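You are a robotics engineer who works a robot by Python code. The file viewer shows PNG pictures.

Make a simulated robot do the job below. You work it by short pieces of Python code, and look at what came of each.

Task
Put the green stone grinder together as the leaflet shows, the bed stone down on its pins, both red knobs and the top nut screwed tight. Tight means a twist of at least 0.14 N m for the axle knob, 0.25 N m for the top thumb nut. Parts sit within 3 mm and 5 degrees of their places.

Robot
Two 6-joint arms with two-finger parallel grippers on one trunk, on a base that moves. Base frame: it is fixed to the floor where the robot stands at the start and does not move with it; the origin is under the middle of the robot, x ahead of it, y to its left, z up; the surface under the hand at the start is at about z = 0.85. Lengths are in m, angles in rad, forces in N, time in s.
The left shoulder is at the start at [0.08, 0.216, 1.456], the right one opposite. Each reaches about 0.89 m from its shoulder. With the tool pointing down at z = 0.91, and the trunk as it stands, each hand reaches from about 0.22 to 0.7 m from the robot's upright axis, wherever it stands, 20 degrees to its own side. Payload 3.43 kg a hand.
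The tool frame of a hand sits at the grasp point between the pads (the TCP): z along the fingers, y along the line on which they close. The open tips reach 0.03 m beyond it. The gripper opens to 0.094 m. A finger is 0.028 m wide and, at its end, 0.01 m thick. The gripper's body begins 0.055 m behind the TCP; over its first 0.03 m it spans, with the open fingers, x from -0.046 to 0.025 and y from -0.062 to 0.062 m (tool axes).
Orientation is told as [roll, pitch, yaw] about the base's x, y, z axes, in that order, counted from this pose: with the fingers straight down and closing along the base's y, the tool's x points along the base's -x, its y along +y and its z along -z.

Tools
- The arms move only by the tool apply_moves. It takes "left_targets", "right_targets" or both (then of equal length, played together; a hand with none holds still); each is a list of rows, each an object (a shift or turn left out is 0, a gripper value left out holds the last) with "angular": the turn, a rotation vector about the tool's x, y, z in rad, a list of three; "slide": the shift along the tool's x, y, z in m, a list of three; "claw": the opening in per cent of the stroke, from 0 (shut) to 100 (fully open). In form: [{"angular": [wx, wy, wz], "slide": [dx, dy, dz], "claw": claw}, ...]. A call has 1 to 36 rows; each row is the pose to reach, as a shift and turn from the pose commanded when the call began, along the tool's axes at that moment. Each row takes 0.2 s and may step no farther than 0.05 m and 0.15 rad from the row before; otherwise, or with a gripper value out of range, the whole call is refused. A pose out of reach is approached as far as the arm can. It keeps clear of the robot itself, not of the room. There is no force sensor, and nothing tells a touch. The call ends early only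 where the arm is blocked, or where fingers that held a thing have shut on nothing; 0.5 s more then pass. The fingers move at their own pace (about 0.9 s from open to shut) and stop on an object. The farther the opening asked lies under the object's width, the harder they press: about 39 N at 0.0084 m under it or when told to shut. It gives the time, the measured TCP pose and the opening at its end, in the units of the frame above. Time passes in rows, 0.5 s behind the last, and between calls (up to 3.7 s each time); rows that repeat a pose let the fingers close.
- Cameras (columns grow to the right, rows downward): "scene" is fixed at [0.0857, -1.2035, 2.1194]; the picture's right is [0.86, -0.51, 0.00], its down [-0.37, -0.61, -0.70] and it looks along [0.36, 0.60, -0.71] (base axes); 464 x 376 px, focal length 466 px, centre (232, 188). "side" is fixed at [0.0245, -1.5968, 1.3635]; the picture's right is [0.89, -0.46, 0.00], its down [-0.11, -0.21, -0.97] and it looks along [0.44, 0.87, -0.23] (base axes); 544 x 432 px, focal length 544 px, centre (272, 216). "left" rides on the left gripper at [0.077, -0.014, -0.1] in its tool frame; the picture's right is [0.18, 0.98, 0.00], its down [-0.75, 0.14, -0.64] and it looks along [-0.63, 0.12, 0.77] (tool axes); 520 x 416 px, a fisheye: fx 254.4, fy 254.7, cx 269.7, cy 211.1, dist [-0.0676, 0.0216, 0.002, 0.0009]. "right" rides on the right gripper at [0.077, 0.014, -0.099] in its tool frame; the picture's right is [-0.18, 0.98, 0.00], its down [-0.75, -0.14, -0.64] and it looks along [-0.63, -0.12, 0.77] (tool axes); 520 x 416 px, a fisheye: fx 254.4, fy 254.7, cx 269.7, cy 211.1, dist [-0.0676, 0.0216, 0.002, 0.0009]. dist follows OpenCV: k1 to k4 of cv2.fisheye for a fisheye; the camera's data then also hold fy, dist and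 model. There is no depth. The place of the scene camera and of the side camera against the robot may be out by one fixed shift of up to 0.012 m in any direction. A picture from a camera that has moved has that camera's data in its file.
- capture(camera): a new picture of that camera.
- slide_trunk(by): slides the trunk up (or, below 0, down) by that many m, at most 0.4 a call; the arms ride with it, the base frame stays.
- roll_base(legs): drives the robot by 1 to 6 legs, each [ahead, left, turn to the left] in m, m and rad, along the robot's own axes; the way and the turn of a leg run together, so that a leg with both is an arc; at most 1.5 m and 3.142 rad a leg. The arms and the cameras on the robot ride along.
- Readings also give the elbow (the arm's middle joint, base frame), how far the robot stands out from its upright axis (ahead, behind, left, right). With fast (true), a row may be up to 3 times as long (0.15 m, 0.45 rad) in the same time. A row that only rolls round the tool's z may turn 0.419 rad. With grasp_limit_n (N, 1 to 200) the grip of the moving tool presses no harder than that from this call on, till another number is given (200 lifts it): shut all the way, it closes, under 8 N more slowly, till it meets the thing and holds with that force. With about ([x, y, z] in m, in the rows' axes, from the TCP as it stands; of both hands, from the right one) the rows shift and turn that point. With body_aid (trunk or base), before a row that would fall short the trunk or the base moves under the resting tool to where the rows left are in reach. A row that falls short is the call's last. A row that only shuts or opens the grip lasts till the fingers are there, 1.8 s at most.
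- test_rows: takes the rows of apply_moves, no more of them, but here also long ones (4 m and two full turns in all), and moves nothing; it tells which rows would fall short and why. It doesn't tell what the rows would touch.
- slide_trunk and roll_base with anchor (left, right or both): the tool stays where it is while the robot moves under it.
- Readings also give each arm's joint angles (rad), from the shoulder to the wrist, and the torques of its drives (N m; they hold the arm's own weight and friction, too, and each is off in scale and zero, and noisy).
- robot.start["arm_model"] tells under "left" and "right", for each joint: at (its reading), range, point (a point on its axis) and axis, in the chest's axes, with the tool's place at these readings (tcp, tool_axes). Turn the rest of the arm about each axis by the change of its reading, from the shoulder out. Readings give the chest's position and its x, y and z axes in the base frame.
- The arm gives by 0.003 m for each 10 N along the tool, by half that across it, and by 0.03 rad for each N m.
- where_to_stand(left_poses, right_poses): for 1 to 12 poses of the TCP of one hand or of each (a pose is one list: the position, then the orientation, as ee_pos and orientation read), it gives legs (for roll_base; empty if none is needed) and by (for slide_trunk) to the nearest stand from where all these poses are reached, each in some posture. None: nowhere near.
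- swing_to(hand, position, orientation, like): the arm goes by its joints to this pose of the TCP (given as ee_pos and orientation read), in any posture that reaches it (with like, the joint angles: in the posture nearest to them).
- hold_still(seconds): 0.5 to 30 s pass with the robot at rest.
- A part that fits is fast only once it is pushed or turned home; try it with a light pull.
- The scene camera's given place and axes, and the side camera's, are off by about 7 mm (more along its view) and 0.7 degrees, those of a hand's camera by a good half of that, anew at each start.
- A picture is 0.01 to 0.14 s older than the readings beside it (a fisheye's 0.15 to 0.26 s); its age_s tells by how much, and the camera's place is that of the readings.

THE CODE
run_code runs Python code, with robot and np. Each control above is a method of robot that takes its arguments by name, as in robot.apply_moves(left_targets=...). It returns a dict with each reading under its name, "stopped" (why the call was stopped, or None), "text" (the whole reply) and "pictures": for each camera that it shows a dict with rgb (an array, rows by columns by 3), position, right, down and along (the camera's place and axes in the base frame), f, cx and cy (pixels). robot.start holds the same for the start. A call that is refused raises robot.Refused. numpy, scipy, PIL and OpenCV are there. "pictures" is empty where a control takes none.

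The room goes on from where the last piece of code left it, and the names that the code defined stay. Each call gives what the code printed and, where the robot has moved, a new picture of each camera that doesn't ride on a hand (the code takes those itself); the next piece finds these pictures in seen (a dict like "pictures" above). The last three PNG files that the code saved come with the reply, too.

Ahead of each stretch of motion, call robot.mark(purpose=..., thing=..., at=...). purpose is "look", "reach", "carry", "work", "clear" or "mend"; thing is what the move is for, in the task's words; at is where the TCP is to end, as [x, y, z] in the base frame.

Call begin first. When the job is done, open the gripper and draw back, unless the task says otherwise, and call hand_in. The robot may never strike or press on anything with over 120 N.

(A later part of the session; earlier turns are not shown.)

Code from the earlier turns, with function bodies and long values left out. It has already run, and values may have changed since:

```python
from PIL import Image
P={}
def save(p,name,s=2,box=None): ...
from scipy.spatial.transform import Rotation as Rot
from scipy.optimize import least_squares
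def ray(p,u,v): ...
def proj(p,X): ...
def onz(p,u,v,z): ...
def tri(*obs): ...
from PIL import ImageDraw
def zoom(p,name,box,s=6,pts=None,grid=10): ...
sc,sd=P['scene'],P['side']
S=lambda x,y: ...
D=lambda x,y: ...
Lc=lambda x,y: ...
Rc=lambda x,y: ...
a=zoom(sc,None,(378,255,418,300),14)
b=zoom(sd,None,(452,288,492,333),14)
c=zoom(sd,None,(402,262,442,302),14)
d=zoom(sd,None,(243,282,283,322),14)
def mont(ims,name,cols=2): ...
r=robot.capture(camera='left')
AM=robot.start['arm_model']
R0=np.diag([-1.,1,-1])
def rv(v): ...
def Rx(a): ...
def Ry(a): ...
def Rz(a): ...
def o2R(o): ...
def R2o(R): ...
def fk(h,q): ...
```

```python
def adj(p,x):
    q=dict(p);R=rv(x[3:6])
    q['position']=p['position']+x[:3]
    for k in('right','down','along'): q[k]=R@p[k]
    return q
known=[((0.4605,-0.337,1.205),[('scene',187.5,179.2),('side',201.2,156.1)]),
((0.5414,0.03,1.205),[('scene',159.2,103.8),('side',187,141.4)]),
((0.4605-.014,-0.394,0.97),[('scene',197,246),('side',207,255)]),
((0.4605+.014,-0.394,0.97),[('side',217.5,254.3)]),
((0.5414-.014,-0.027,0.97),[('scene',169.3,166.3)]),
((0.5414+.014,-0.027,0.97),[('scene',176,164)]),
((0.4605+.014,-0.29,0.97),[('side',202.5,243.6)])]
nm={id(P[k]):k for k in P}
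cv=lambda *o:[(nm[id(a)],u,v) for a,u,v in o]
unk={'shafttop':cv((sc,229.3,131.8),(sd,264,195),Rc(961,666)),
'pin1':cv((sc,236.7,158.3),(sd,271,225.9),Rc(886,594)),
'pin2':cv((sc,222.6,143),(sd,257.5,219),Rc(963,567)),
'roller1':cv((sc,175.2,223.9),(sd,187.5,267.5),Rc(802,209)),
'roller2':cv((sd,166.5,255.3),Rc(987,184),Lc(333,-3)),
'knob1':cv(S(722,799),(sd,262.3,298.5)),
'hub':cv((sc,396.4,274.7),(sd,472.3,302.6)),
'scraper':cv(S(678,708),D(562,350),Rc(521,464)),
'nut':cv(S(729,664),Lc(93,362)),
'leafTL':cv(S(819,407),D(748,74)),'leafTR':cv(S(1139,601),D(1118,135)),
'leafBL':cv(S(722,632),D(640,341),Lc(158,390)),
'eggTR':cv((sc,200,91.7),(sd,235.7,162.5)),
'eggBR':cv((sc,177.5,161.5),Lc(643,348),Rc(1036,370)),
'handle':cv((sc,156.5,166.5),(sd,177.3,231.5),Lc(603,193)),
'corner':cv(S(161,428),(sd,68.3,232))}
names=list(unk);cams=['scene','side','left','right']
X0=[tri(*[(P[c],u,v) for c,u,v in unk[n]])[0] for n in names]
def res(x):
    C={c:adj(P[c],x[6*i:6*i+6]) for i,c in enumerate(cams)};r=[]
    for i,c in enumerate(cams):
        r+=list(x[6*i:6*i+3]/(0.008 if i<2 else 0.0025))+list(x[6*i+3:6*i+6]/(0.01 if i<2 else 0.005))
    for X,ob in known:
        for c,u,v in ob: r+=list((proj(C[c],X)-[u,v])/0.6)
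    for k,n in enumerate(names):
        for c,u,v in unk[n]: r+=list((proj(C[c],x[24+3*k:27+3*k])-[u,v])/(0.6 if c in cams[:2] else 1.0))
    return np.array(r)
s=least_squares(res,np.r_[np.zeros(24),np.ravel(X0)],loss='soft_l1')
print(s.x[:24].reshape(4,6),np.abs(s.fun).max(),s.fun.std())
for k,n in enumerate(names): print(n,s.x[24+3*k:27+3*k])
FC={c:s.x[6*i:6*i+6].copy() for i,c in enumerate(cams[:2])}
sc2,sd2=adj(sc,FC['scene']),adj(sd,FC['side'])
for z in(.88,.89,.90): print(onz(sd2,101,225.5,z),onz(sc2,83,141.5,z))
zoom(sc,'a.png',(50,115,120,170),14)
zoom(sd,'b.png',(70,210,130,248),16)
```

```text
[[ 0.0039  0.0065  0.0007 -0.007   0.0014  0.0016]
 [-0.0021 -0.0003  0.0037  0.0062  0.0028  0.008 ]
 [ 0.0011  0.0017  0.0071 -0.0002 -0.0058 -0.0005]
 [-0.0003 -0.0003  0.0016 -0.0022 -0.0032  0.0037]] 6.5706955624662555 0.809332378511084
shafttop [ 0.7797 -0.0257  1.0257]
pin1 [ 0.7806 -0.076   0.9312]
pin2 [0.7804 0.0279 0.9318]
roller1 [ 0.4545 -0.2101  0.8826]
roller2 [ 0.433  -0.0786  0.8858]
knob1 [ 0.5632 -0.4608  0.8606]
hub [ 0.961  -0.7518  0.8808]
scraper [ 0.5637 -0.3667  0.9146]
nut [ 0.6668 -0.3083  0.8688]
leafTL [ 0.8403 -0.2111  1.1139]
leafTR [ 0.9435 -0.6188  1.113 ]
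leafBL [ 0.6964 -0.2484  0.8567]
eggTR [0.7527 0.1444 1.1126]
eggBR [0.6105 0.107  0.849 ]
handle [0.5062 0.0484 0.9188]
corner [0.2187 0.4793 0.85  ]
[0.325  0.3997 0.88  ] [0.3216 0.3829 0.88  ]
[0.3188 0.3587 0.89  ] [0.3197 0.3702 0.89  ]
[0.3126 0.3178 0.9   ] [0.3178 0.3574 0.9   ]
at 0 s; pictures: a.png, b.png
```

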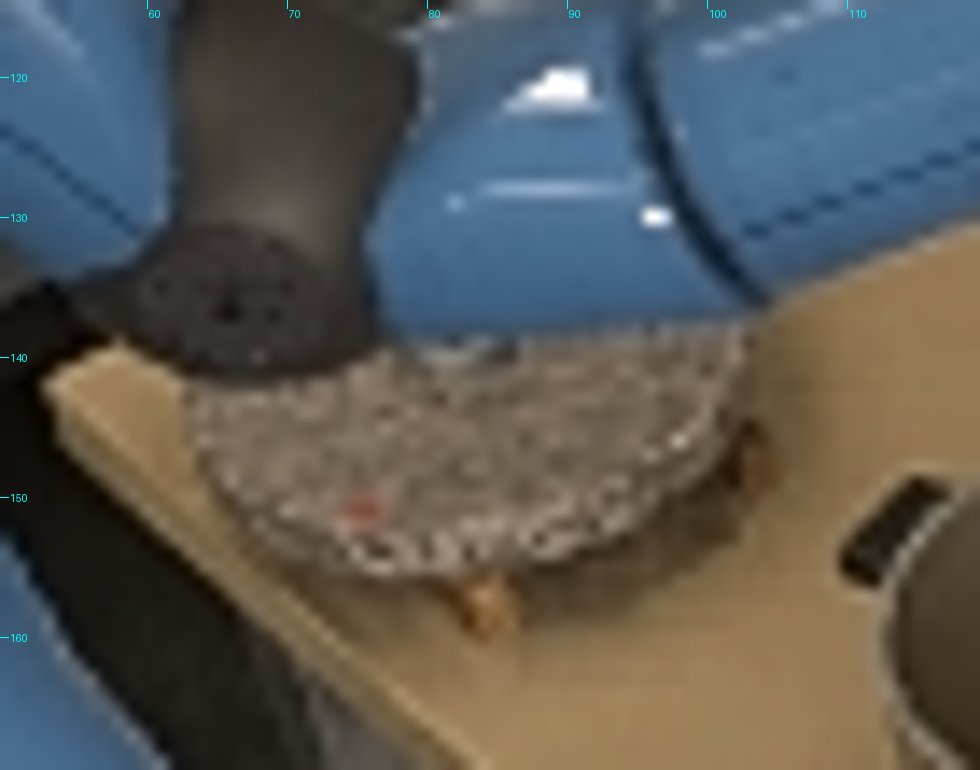

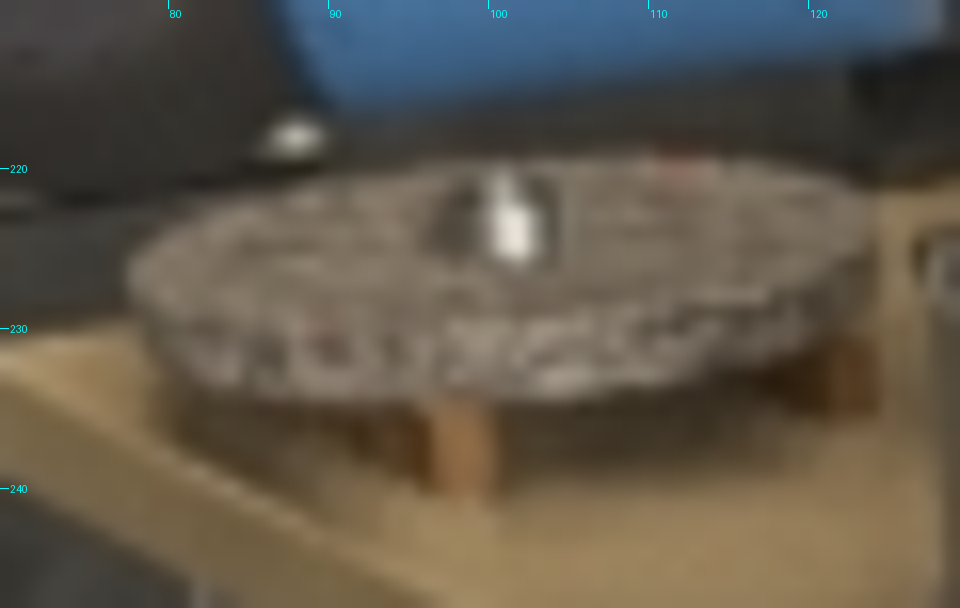

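```python
zoom(sc,'a.png',(0,130,200,376),4,grid=20)
zoom(sd,'b.png',(0,0,220,432),3,grid=20)
print(onz(sc2,75.5,151,.885),onz(sd2,111.7,220,.885),onz(sc2,82.5,139.5,.885))
print('edge',onz(sc2,53,142,.85),onz(sc2,315,374,.85),onz(sd2,403.5,407,.85),onz(sc2,452.3,274,.85))
print('knob2',onz(sd2,422.3,279.3,.864),onz(sd2,262.3,298.5,.864))
print('rodfoot',onz(sc2,117,337,.3),onz(sc2,111,281,.3),onz(sc2,22,370,.3))
```

```text
[0.2759 0.3345 0.885 ] [0.3724 0.4469 0.885 ] [0.3229 0.39   0.885 ]
edge [0.2176 0.4823 0.85  ] [ 0.5577 -0.8625  0.85  ] [ 0.5759 -0.9741  0.85  ] [ 1.1403 -0.8312  0.85  ]
knob2 [ 0.9987 -0.5432  0.864 ] [ 0.5591 -0.4687  0.864 ]
rodfoot [ 0.1485 -0.1735  0.3   ] [0.2241 0.0983 0.3   ] [-0.2242 -0.1132  0.3   ]
at 0 s; pictures: a.png, b.png
```

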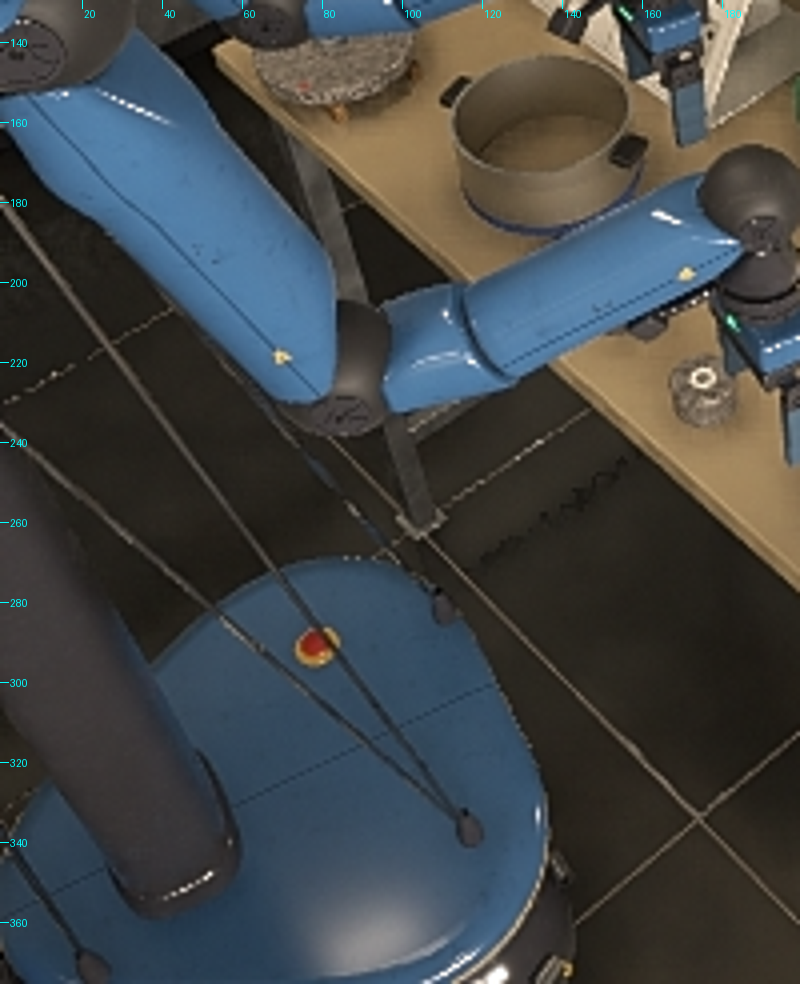

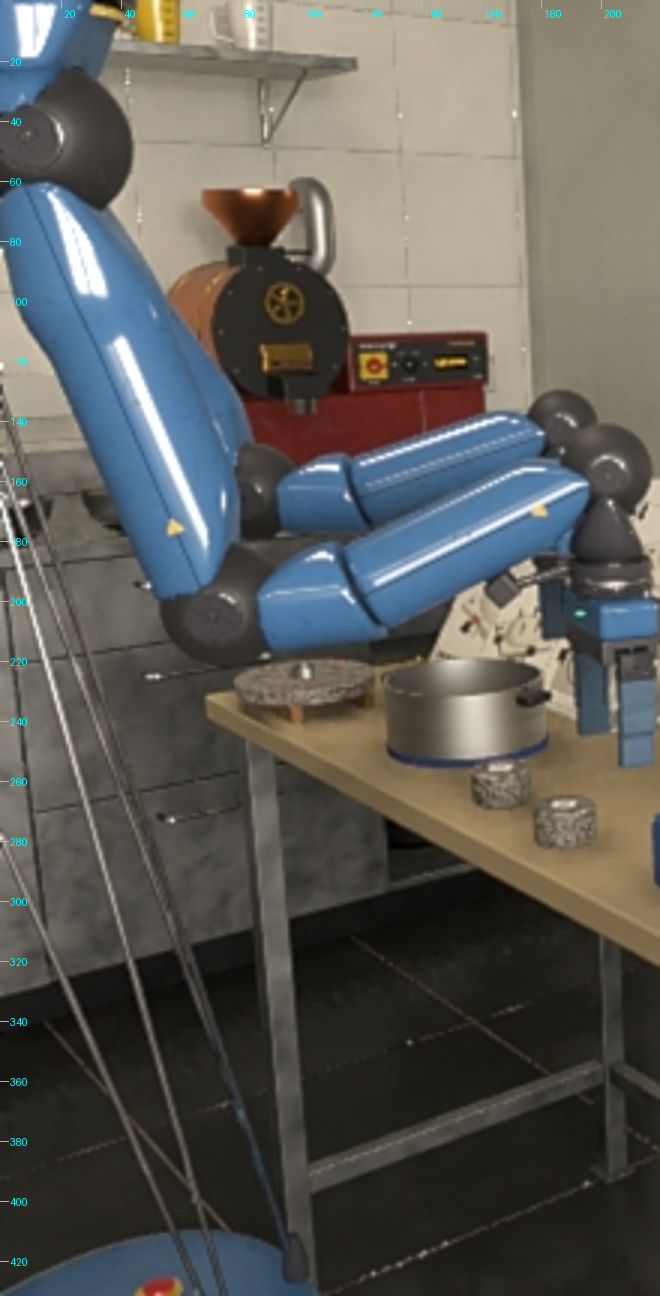

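```python
def camR(p): return np.array([p['right'],p['down'],p['along']]).T
def nomR(s):
    a=np.array([-0.63,0.1185*s,0.7675]);a/=np.linalg.norm(a)
    r=np.array([0.1843*s,0.9829,0]);r-=a*(r@a);r/=np.linalg.norm(r)
    return np.array([r,np.cross(a,r),a]).T
NOM={'left':(np.array([0.077,-0.0144,-0.0997]),nomR(1)),'right':(np.array([0.0767,0.0144,-0.099]),nomR(-1))}
def toolcam(p,h,x=np.zeros(6)):
    q=dict(p);t,R=NOM[h];R=rv(x[3:6])@R
    q['position']=t+x[:3];q['right'],q['down'],q['along']=R.T
    return q
def seg(a,b,n=12): return np.linspace(a,b,n)
def fingerpts(w):
    L=[]
    for s in(-1,1):
        y=s*w/2
        L+=[seg((.014,y,.03),(-.014,y,.03),8),seg((.014,y,.03),(.014,y,-.03),13),seg((-.014,y,.03),(-.014,y,-.03),13),seg((.014,y,.03),(.014,y+s*.01,.03),3)]
    return np.vstack(L)
for h,n in(('left','a.png'),('right','b.png')):
    q=toolcam(P[h],h)
    mont([zoom(q,None,(105,125,215,275),6,fingerpts(.094)),zoom(q,None,(325,125,435,275),6,fingerpts(.094))],n)
    print(R2o(camR(P[h])@NOM[h][1].T))
```

```text
[-0.0012 -0.     -0.0004]
[-0.0015  0.0001  0.0001]
at 0 s; pictures: a.png, b.png
```

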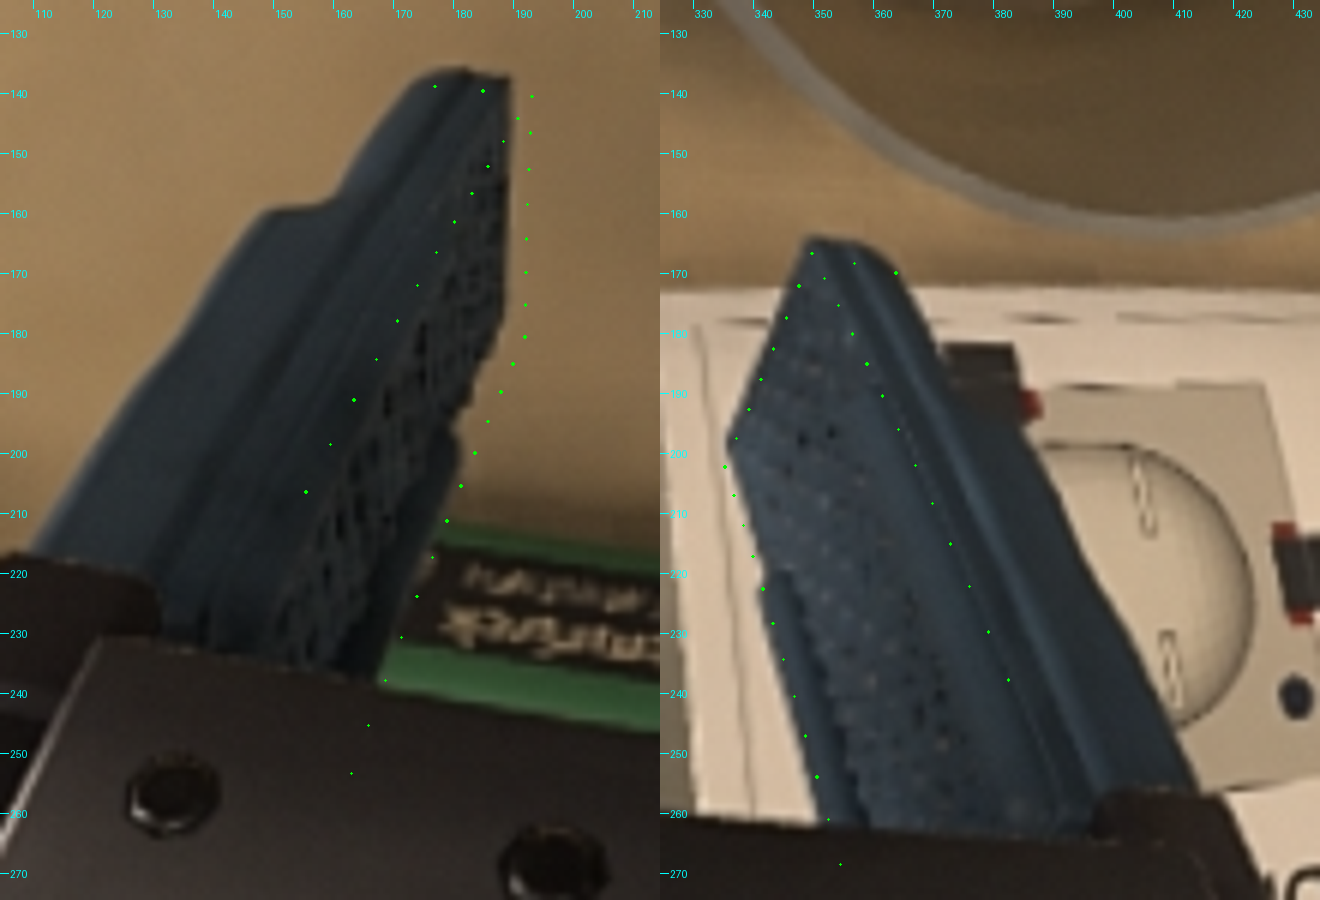

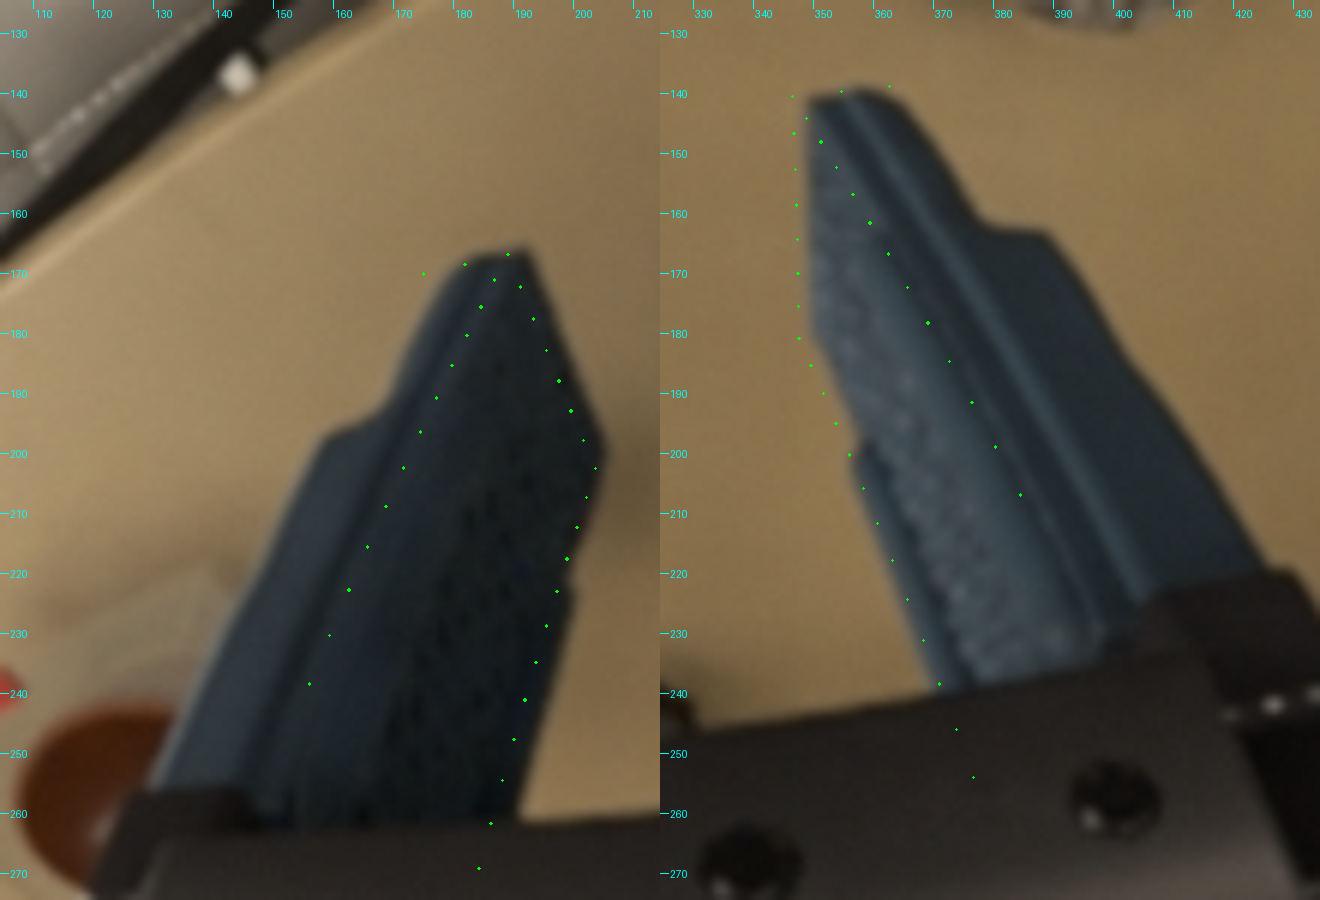

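```python
from scipy.spatial.transform import Slerp
TIPS={'left':[((.014,-.047,.03),(189.6,137.1)),((-.014,-.047,.03),(188.4,177.8)),((.014,.047,.03),(348.4,163.6)),((-.014,.047,.03),(335.4,197.2))],
'right':[((.014,-.047,.03),(192.2,165.5)),((-.014,-.047,.03),(205.6,199.2)),((.014,.047,.03),(348.7,140.8)),((-.014,.047,.03),(349.8,180.5))]}
LAST=dict(robot.start)
CMD={'left':[np.array([0.5414,0.030,1.0]),R0.copy(),100.],'right':[np.array([0.4602,-0.3368,1.0]),R0.copy(),100.]}
def chest(): return np.array(LAST['chest position']),np.array(LAST['chest axes']).T
RNG=np.array(AM['left']['range'])
def ik(h,p,R,ch=None,q0=None,all=False):
    cp,cR=ch if ch is not None else chest()
    s=1 if h=='left' else -1
    p=cR.T@(np.asarray(p)-cp);R=cR.T@R
    w=p-0.205*R[:,2]-np.array([0.0797,s*0.2156,0.0002])
    yaw=np.arctan2(w[1],w[0]);rr=np.hypot(w[0],w[1]);d=np.linalg.norm(w)
    a=np.hypot(.037,.3624);b=np.hypot(.037,.3176);aa=np.arctan2(.037,.3624);ab=np.arctan2(.037,.3176)
    e=np.arccos(np.clip((d*d-a*a-b*b)/(2*a*b),-1,1))
    q4=e+aa+ab;q2=np.arctan2(rr,-w[2])-np.arctan2(b*np.sin(e),a+b*np.cos(e))-aa
    M=(rv([0,0,yaw])@rv([0,-(q2+q4),0])).T@R@R0
    e1,e2,e3=Rot.from_matrix(M).as_euler('ZYZ')
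    wr=lambda x:(x+np.pi)%(2*np.pi)-np.pi
    sols=[np.array([s*yaw,q2,0,q4,s*e1,-e2,s*e3]),np.array([s*yaw,q2,0,q4,s*wr(e1+np.pi),e2,s*wr(e3+np.pi)])]
    def marg(q): return min(np.delete(np.minimum(q-RNG[:,0],RNG[:,1]-q),2).min(),(a+b-d)*5)
    if all: return [(q,marg(q)) for q in sols]
    if q0 is None: q0=LAST[h+'_joint angles']
    q=min(sols,key=lambda q:np.abs(q-q0).sum())
    return q,marg(q)
def path(h,wps,v=0.2,w=0.65,sm=0.4):
    p,R,c=CMD[h];T=[0];Ps=[p];Rs=[R];Cs=[c]
    for wp in wps:
        p2=np.array(wp[0],float) if wp[0] is not None else Ps[-1];R2=wp[1] if len(wp)>1 and wp[1] is not None else Rs[-1]
        c2=wp[2] if len(wp)>2 and wp[2] is not None else Cs[-1];vv=wp[3] if len(wp)>3 else v
        T.append(T[-1]+max(np.linalg.norm(p2-Ps[-1])/vv,Rot.from_matrix(Rs[-1].T@R2).magnitude()/w,abs(c2-Cs[-1])/120,0.02));Ps.append(p2);Rs.append(R2);Cs.append(c2)
    T=np.array(T);Ps=np.array(Ps);sl=Slerp(T,Rot.from_matrix(np.array(Rs)))
    n=int(np.ceil((T[-1]+sm)/0.2-1e-6));out=[]
    for t in np.linspace(0,T[-1]+sm,n+1)[1:]:
        ts=np.clip(np.linspace(t-sm,t,15),0,T[-1])
        out.append((np.array([np.interp(ts,T,Ps[:,k]).mean() for k in range(3)]),sl(ts).mean().as_matrix(),float(np.interp(ts,T,Cs).mean())))
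    return out
def check(h,poses,ch=None,q0=None,verbose=False):
    q=np.array(LAST[h+'_joint angles']) if q0 is None else q0;ms=[];js=[]
    for ps in poses:
        q2,m=ik(h,ps[0],ps[1],ch,q);js.append(np.abs(q2-q).max());q=q2;ms.append(m)
        if verbose: print(ps[0],q,round(m,3))
    return round(min(ms),3),round(max(js),2),q
def report(r,hs=('left','right')):
    if r.get('stopped'): print('STOPPED',r['stopped']);print(r['text'])
    for h in hs:
        p=np.array(r[h+'_ee_pos']);R=o2R(r[h+'_orientation'])
        print(h,'pos',p,'err mm',np.round((p-CMD[h][0])*1e3,1),'rot err',np.round(Rot.from_matrix(R@CMD[h][1].T).as_rotvec(),3),'open',r[h+'_opening'],'\n   q',r[h+'_joint angles'],'tau',r[h+'_joint torques'])
    print('t',r['clock'],'chest',r['chest position'],'base',r['robot x, y, heading'])
HIST=[]
def play(left=None,right=None,quiet=False,**kw):
    global LAST
    Q={h:list(x) for h,x in(('left',left),('right',right)) if x is not None}
    n=max(len(x) for x in Q.values())
    for h in Q: Q[h]+=[Q[h][-1]]*(n-len(Q[h]))
    for i in range(0,n,36):
        args={}
        for h in Q:
            p0,Rr,_=CMD[h]
            args[h+'_targets']=[dict(slide=[float(x) for x in Rr.T@(p-p0)],angular=[float(x) for x in Rot.from_matrix(Rr.T@R).as_rotvec()],claw=float(np.clip(c,0,100))) for p,R,c in Q[h][i:i+36]]
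        r=robot.apply_moves(**args,**kw);LAST=r
        for h in Q: CMD[h]=list(Q[h][i:i+36][-1])
        HIST.append((r,{h:list(CMD[h]) for h in CMD}))
        if r.get('stopped'): break
    if not quiet or r.get('stopped'): report(r,list(Q))
    return r
def grip(h,c,**kw): return play(**{h:[(CMD[h][0],CMD[h][1],c)]},**kw)
def mark(p,t,at): robot.mark(purpose=p,thing=t,at=[float(x) for x in at])
SH=[]
def snap(h,p=None):
    if p is None: p=robot.capture(camera=h)['pictures'][h]
    p=dict(p);p['h']=h;p['cmd']=list(CMD[h]);p['tcp']=np.array(LAST[h+'_ee_pos']);p['R']=o2R(LAST[h+'_orientation']);p['open']=LAST[h+'_opening'];p['q']=LAST[h+'_joint angles'];p['ch']=chest();p['id']=len(SH);SH.append(p)
    Rt=camR(p)@NOM[h][1].T
    print('snap',p['id'],h,'cam-implied tcp - read',np.round((p['position']-Rt@NOM[h][0]-p['tcp'])*1e3,1),'- cmd',np.round((p['position']-Rt@NOM[h][0]-CMD[h][0])*1e3,1),np.round(Rot.from_matrix(Rt@p['R'].T).as_rotvec(),4))
    return p
snap('left',P['left']);snap('right',P['right'])
print(ik('left',*CMD['left'][:2]),ik('right',*CMD['right'][:2]))
up=(np.array([0,0,1.507]),np.eye(3))
for ch in(None,up):
  for z in(.917,.97,1.0,1.03): print(z,ik('left',(.324,.39,z),Rz(-40)@R0,ch))
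for bx in(.1,.15,.2):
  for z in(.975,1.09): print(bx,z,ik('left',(.78,-.025,z),R0,(np.array([bx,0,1.507]),np.eye(3))))
```

```text
snap 0 left cam-implied tcp - read [-0.4  0.1  0.1] - cmd [-0.4 -0.5 -0. ] [-0.0002 -0.     -0.0014]
snap 1 right cam-implied tcp - read [ 0.7 -1.5 -0.2] - cmd [ 0.4 -0.6 -0.5] [-0.0015  0.0001  0.0001]
(array([-0.3819,  0.4254,  0.    ,  1.4598,  0.    , -1.885 ,  0.3819]), np.float64(0.12214292787942971)) (array([ 0.3078,  0.1614,  0.    ,  1.8433, -0.    , -2.0045, -0.3078]), np.float64(0.0025981622804178706))
0.917 (array([ 0.6227, -0.1528,  0.    ,  1.9302,  0.0002, -1.7773, -1.3208]), np.float64(0.22984646477241655))
0.97 (array([ 0.6227, -0.1268,  0.    ,  2.0739,  0.0002, -1.947 , -1.3208]), np.float64(0.0601584729197))
1.0 (array([ 0.6227, -0.1004,  0.    ,  2.1464,  0.0002, -2.0459, -1.3207]), np.float64(-0.03877029171944901))
1.03 (array([ 0.6227, -0.0649,  0.    ,  2.2124,  0.0002, -2.1474, -1.3207]), np.float64(-0.14027366803690233))
0.917 (array([ 0.62  , -0.1536,  0.    ,  1.7733,  0.    , -1.6198, -1.3181]), np.float64(0.3873513036830758))
0.97 (array([ 0.62  , -0.1512,  0.    ,  1.9371,  0.    , -1.7859, -1.3181]), np.float64(0.22124843656910276))
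1.0 (array([ 0.62  , -0.1389,  0.    ,  2.0203, -0.    , -1.8814, -1.3181]), np.float64(0.12575500943108353))
1.03 (array([ 0.62  , -0.1184,  0.    ,  2.0971,  0.    , -1.9787, -1.3181]), np.float64(0.028395771975812112))
0.1 0.975 (array([-0.3812,  1.0007,  0.    ,  0.2177, -0.    , -1.2184,  0.3812]), np.float64(-0.2037484143849383))
0.1 1.09 (array([-0.3812,  1.0588,  0.    ,  0.4173, -0.    , -1.476 ,  0.3812]), np.float64(0.016935515093932096))
0.15 0.975 (array([-0.4122,  0.9551,  0.    ,  0.25  ,  0.    , -1.2051,  0.4122]), np.float64(0.0004433571811252035))
0.15 1.09 (array([-0.4122,  0.7811,  0.    ,  0.9655, -0.    , -1.7466,  0.4122]), np.float64(0.2352445228295874))
0.2 0.975 (array([-0.4483,  0.6169,  0.    ,  0.9034, -0.    , -1.5203,  0.4483]), np.float64(0.19817122793442))
0.2 1.09 (array([-0.4483,  0.622 ,  0.    ,  1.256 ,  0.    , -1.878 ,  0.4483]), np.float64(0.12914077822787573))
at 0 s; pictures: none, as the robot has not moved
```

```python
def resync(hs=('left','right')):
    for h in hs: CMD[h][0]=np.array(LAST[h+'_ee_pos']);CMD[h][1]=o2R(LAST[h+'_orientation'])
mark('reach','bed stone',(.324,.39,.917))
LAST=robot.slide_trunk(by=0.05)
for h in CMD: CMD[h][0]=CMD[h][0]+[0,0,.05]
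report(LAST)
snap('left');snap('right')
L=path('left',[((.46,.24,1.04),Rz(-20)@R0,85),((.324,.39,.99),Rz(-40)@R0,70)],v=.25)
Rr=path('right',[((.47,-.29,1.07),Rz(20)@Ry(-45)@R0)])
print(check('left',L),check('right',Rr),len(L),len(Rr))
```

```text
left pos [0.5416 0.0297 1.0481] err mm [ 0.2 -0.3 -1.9] rot err [-0.001  0.002  0.001] open 0.0939 
   q [-0.382, 0.428, 0.0, 1.457, 0.0, -1.887, 0.382] tau [0.21, 18.03, -0.76, 9.46, -0.27, -0.22, -0.16]
right pos [ 0.4604 -0.3366  1.0487] err mm [ 0.2  0.2 -1.3] rot err [0. 0. 0.] open 0.094 
   q [0.309, 0.162, 0.0, 1.845, 0.0, -2.007, -0.309] tau [1.28, 11.8, -0.71, 4.42, 0.04, -0.29, 0.18]
t 1.2 chest [0.0011, 0.0003, 1.5045] base [-0.0003, -0.0038, 0.001]
snap 2 left cam-implied tcp - read [-0.   0.7  0.5] - cmd [ 0.2  0.4 -1.4] [ 0.0018 -0.0028 -0.0015]
snap 3 right cam-implied tcp - read [ 1.1 -0.4  1. ] - cmd [ 1.3 -0.2 -0.3] [-0.0003 -0.0011  0.0009]
(np.float64(0.017), np.float64(0.22), array([ 0.6209, -0.1454,  0.    ,  2.003 ,  0.0004, -1.8573, -1.3189])) (np.float64(0.015), np.float64(0.1), array([ 0.4565, -0.1819,  0.    ,  2.1008,  0.5502, -1.3494, -0.7684])) 11 9
at 1 s; pictures: scene, side
```

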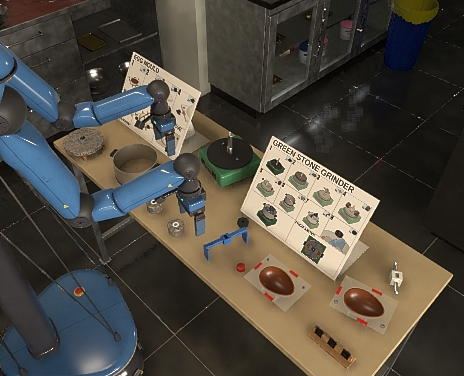

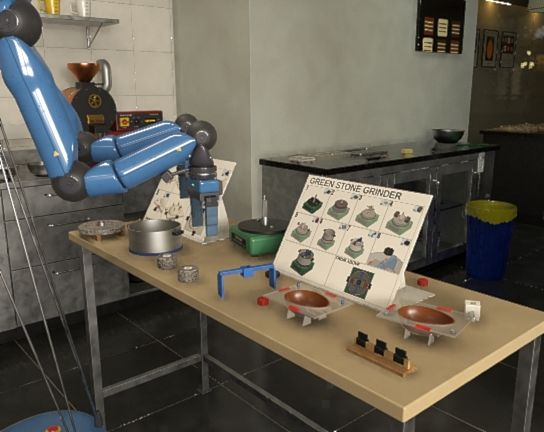

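```python
FX=[(dict(seen),dict(LAST))]
for h in CMD: CMD[h][0][2]=1.0489
L=path('left',[((.46,.24,1.035),Rz(-20)@R0,85),((.324,.39,.99),Rz(-40)@R0,70)],v=.25)
Rr=path('right',[((.47,-.29,1.07),Rz(20)@Ry(-45)@R0)])
play(left=L,right=Rr)
a=snap('left');b=snap('right');save(a,'a.png',2.2);save(b,'b.png',2.2);save(SH[2],'c.png',2)
```

```text
left pos [0.3237 0.3894 0.9925] err mm [-0.3 -0.6  2.5] rot err [-0.004 -0.    -0.003] open 0.0663 
   q [0.621, -0.141, 0.0, 2.004, 0.003, -1.864, -1.321] tau [0.0, 7.34, -0.71, 8.96, -0.38, -0.1, -0.2]
right pos [ 0.4687 -0.2899  1.0695] err mm [-1.3  0.1 -0.5] rot err [-0.002  0.001 -0.008] open 0.094 
   q [0.454, -0.183, 0.0, 2.101, 0.545, -1.346, -0.763] tau [1.23, 6.38, -1.02, 5.3, 0.57, 0.42, 0.22]
t 3.8 chest [0.0007, 0.0006, 1.5046] base [-0.0003, -0.0038, 0.001]
snap 4 left cam-implied tcp - read [ 1.8  0.5 -0.7] - cmd [ 1.5 -0.1  1.8] [-0.002  -0.0012  0.0005]
snap 5 right cam-implied tcp - read [ 1.3 -1.  -0. ] - cmd [ 0.  -0.9 -0.5] [ 0.0012 -0.0013  0.0026]
at 4 s; pictures: scene, side, a.png, b.png, c.png
```

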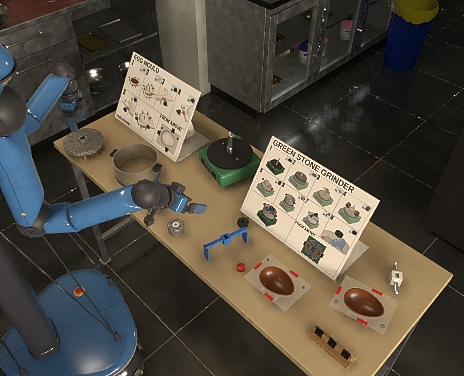

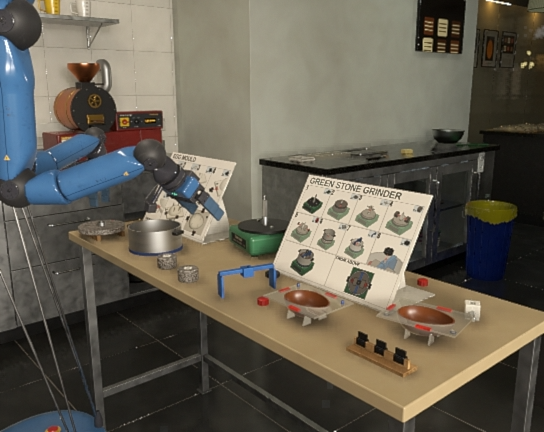

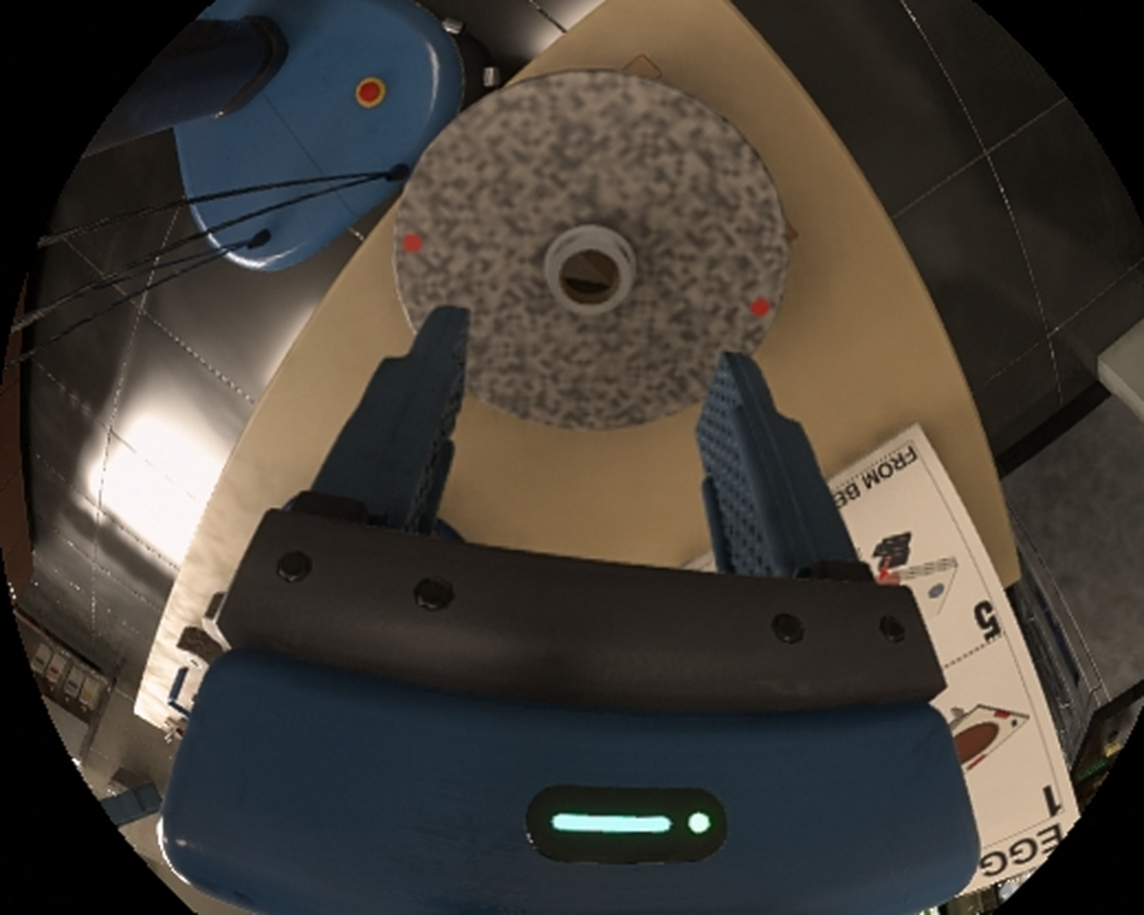

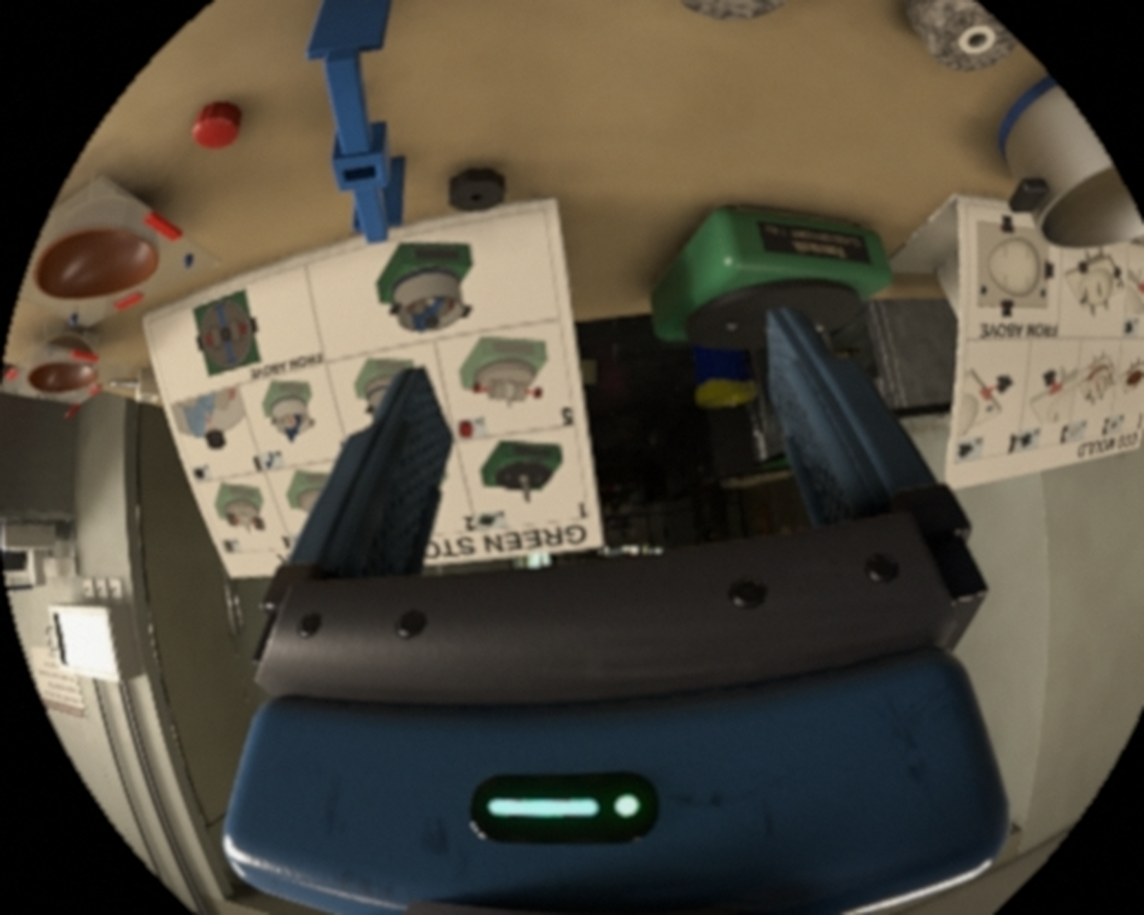

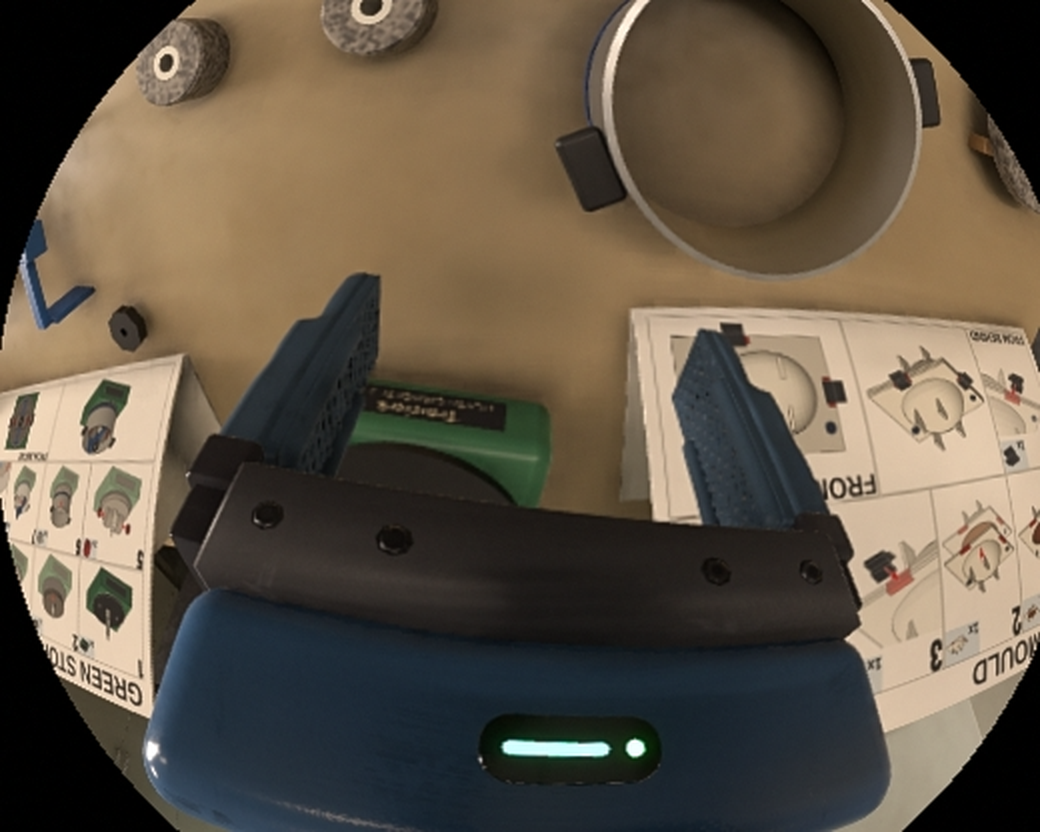

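```python
FX.append((dict(seen),dict(LAST)))
HC={}
for h in TIPS:
    f=lambda x:np.r_[x[:3]/.0023,x[3:]/.004,np.ravel([(proj(toolcam(P[h],h,x),X)-uv)/.5 for X,uv in TIPS[h]])]
    s=least_squares(f,np.zeros(6));HC[h]=s.x;print(h,s.x,s.fun[6:])
def toolpose(p):
    h=p['h'];Rt=Rot.from_matrix(camR(p)@NOM[h][1].T).as_matrix();t=p['position']-Rt@NOM[h][0]
    return (t+p['tcp'])/2,Rot.from_matrix(np.array([Rt,p['R']])).mean().as_matrix()
DP={}
def cam(p,x=None,d=None):
    if isinstance(p,int): p=SH[p]
    if 'tp' not in p: p['tp']=toolpose(p)
    h=p['h'];t,R=p['tp']
    d=DP.get(p['id']) if d is None else d
    if d is not None: t=t+d[:3];R=rv(d[3:])@R
    q=toolcam(p,h,HC[h] if x is None else x)
    q['position']=t+R@q['position']
    for k in('right','down','along'): q[k]=R@q[k]
    q['T']=(t,R)
    return q
def tcam(p):
    if isinstance(p,int): p=SH[p]
    return toolcam(p,p['h'],HC[p['h']])
def redspot(p,u,v,r=8):
    a=p['rgb'].astype(float);u=int(u);v=int(v);w=a[v-r:v+r+1,u-r:u+r+1]
    m=np.clip(w[...,0]-w[...,1]-35,0,None);yy,xx=np.mgrid[v-r:v+r+1,u-r:u+r+1]
    return (m*xx).sum()/m.sum(),(m*yy).sum()/m.sum()
def circ(c,r,n=48,ax=(0,0,1),a0=0,a1=360):
    ax=np.array(ax,float);ax/=np.linalg.norm(ax);e1=np.array([1.,0,0]) if abs(ax[0])<.9 else np.array([0,0,1.]);e1-=ax*(e1@ax);e1/=np.linalg.norm(e1);e2=np.cross(ax,e1)
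    t=np.radians(np.linspace(a0,a1,n,endpoint=False))[:,None];return np.array(c)+r*(np.cos(t)*e1+np.sin(t)*e2)
c=cam(4);m1=redspot(c,187,110);m2=redspot(c,345,139)
for z in(.88,.885,.89):
    A=onz(c,*m1,z);B=onz(c,*m2,z);print((A+B)/2,np.linalg.norm(A-B),np.degrees(np.arctan2(*(B-A)[1::-1])))
C=(onz(c,*m1,.885)+onz(c,*m2,.885))/2
zoom(c,'a.png',(170,20,370,205),6,np.vstack([circ(C,.081),circ(C,.016,24),circ(C+[0,0,.014],.016,24),circ(C+[0,0,.014],.011,24)]))
```

```text
left [-0.0024  0.0017  0.001  -0.0038 -0.0024  0.0041] [ 0.2    -0.4979  1.0301 -0.273   0.7889 -2.282  -2.0016  3.3681]
right [ 0.0005 -0.0013 -0.0012  0.0052 -0.0015 -0.0062] [-0.2569 -1.1443  1.0371  2.9475  0.0416 -1.0626 -0.8146 -0.4964]
[0.3247 0.3892 0.88  ] 0.1460483439648618 48.47808987761071
[0.3232 0.3901 0.885 ] 0.1425818888793103 48.47808987761073
[0.3216 0.391  0.89  ] 0.13911543379375887 48.47808987761071
at 4 s; pictures: a.png
```

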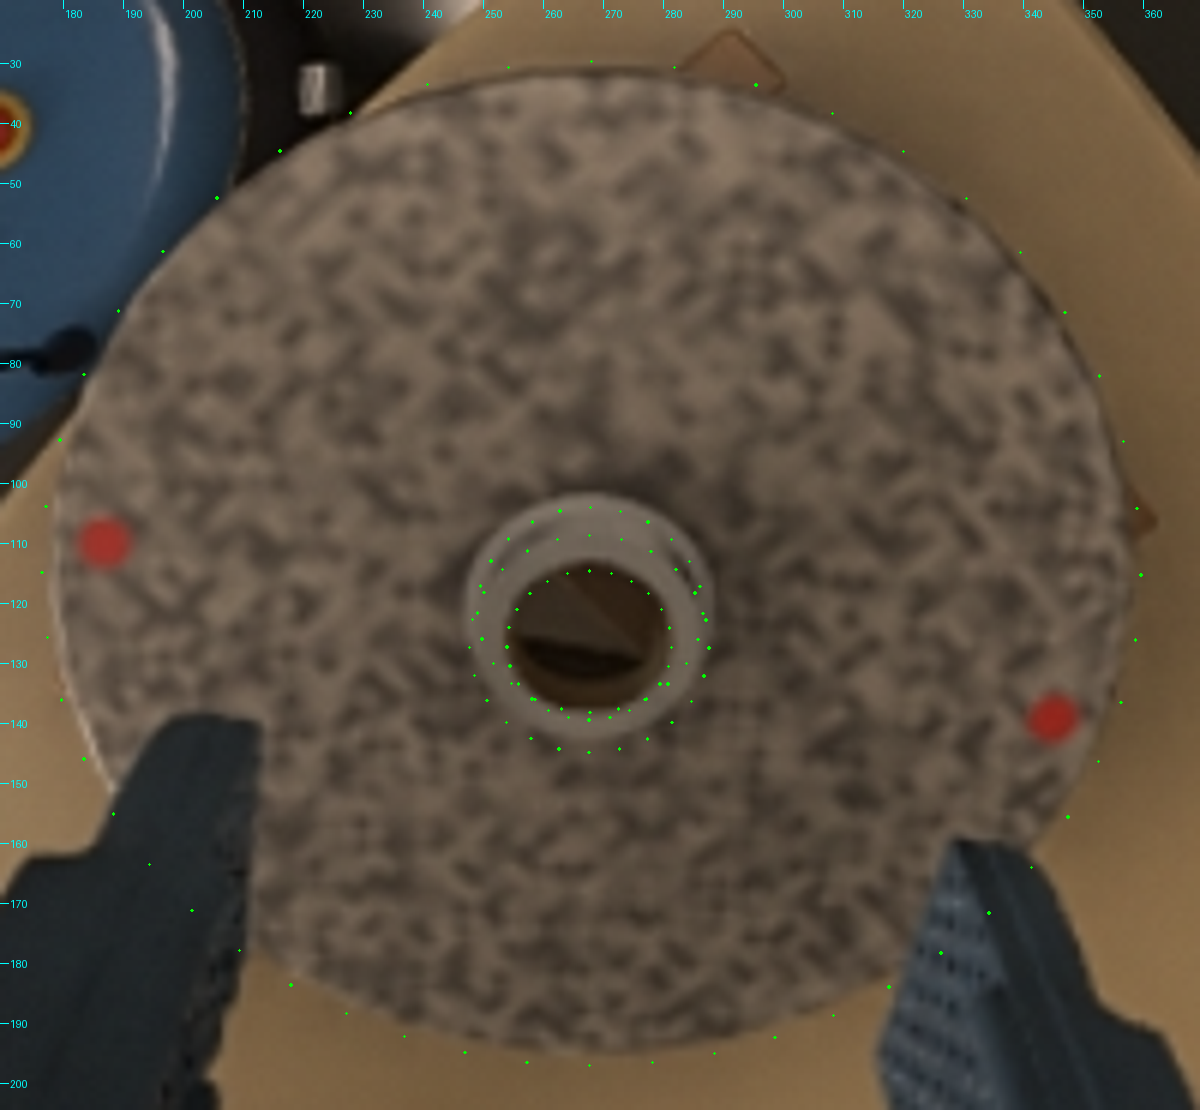

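```python
play(left=path('left',[((.3232,.390,.934),Rz(-41.5)@R0,52)],v=.1))
a=snap('left');save(a,'a.png',2.2)
```

```text
left pos [0.3246 0.3911 0.9348] err mm [1.4 1.1 0.8] rot err [0.    0.    0.001] open 0.0501 
   q [0.623, -0.155, 0.0, 1.838, 0.0, -1.682, -1.346] tau [0.3, 5.99, -0.69, 9.35, -0.29, -0.2, -0.17]
t 5.3 chest [0.0007, 0.0005, 1.5046] base [-0.0003, -0.0038, 0.001]
snap 6 left cam-implied tcp - read [-1.7  0.1  0.8] - cmd [-0.3  1.2  1.6] [ 0.0002  0.0011 -0.001 ]
at 5 s; pictures: scene, side, a.png
```

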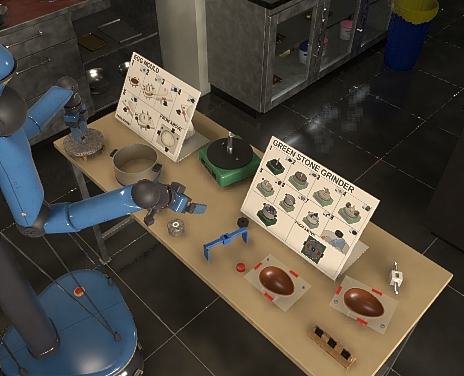

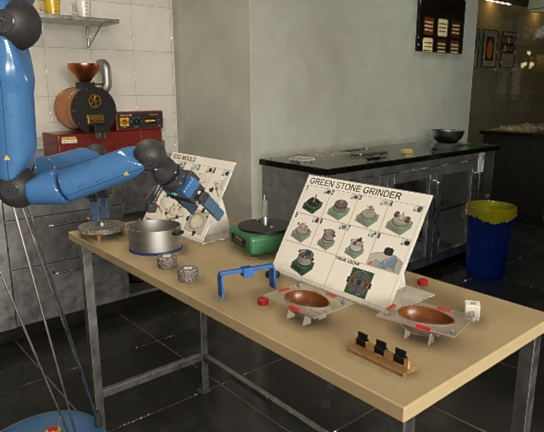

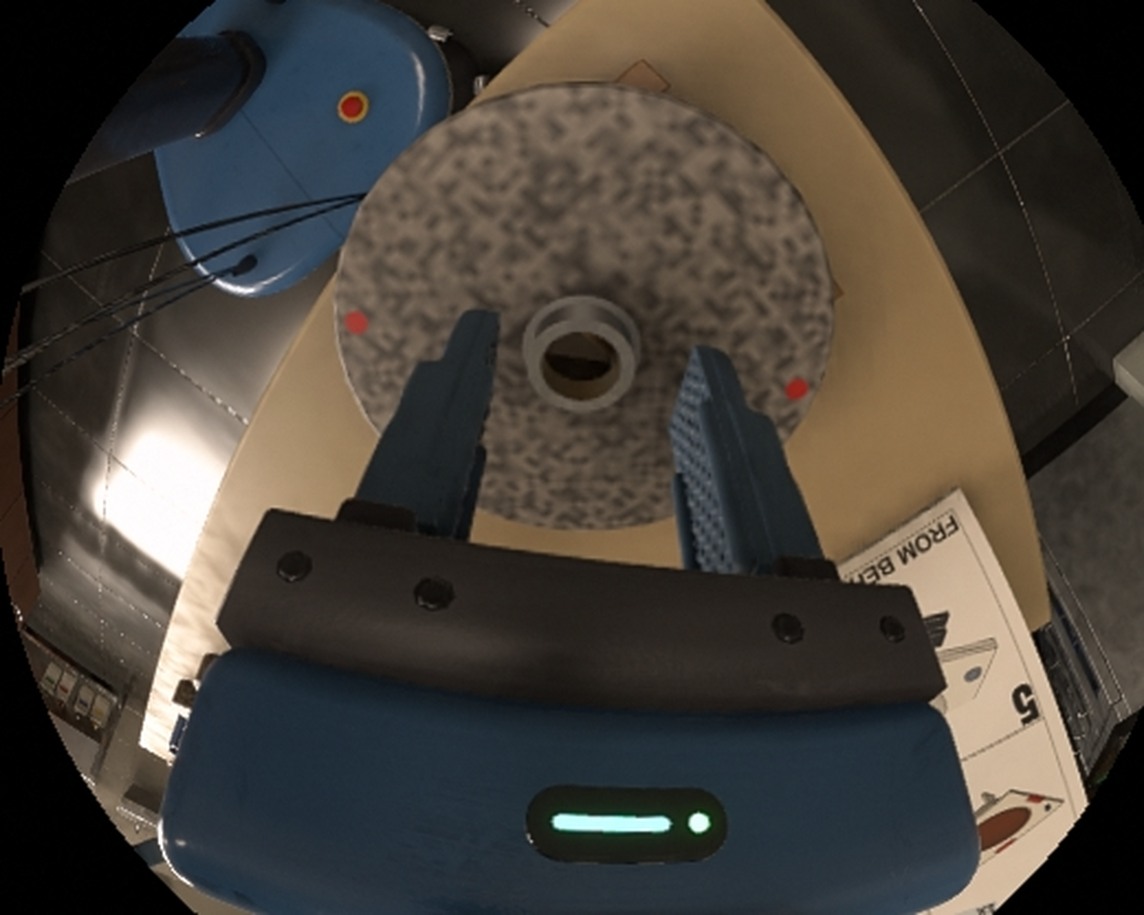

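```python
FX.append((dict(seen),dict(LAST)))
c=cam(4);d=cam(6);n1=redspot(d,162,146);n2=redspot(d,362,177)
print(tri((c,*m1),(d,*n1)),tri((c,*m2),(d,*n2)))
for z in(.88,.883,.886,.889):
    for cc,a,b in((c,m1,m2),(d,n1,n2)):
        A=onz(cc,*a,z);B=onz(cc,*b,z);print((A+B)/2,round(np.linalg.norm(A-B),4),np.degrees(np.arctan2(*(B-A)[1::-1])).round(2))
t,R=d['T']
s2=adj(seen['side'],FC['side'])
C=np.array([.3235,.3905,.885])
zoom(s2,'a.png',(70,195,130,248),18,np.vstack([t+fingerpts(.05)@R.T,circ(C,.08),circ(C-[0,0,.016],.08)]))
```

```text
(array([0.2754, 0.345 , 0.9031]), [0.001, 0.001]) (array([0.3625, 0.4412, 0.8996]), [0.0012, 0.0012])
[0.3247 0.3892 0.88  ] 0.146 48.48
[0.3284 0.3858 0.88  ] 0.1482 48.63
[0.3238 0.3897 0.883 ] 0.144 48.48
[0.327  0.3867 0.883 ] 0.1453 48.63
[0.3229 0.3903 0.886 ] 0.1419 48.48
[0.3257 0.3875 0.886 ] 0.1424 48.63
[0.3219 0.3908 0.889 ] 0.1398 48.48
[0.3243 0.3884 0.889 ] 0.1395 48.63
at 5 s; pictures: a.png
```

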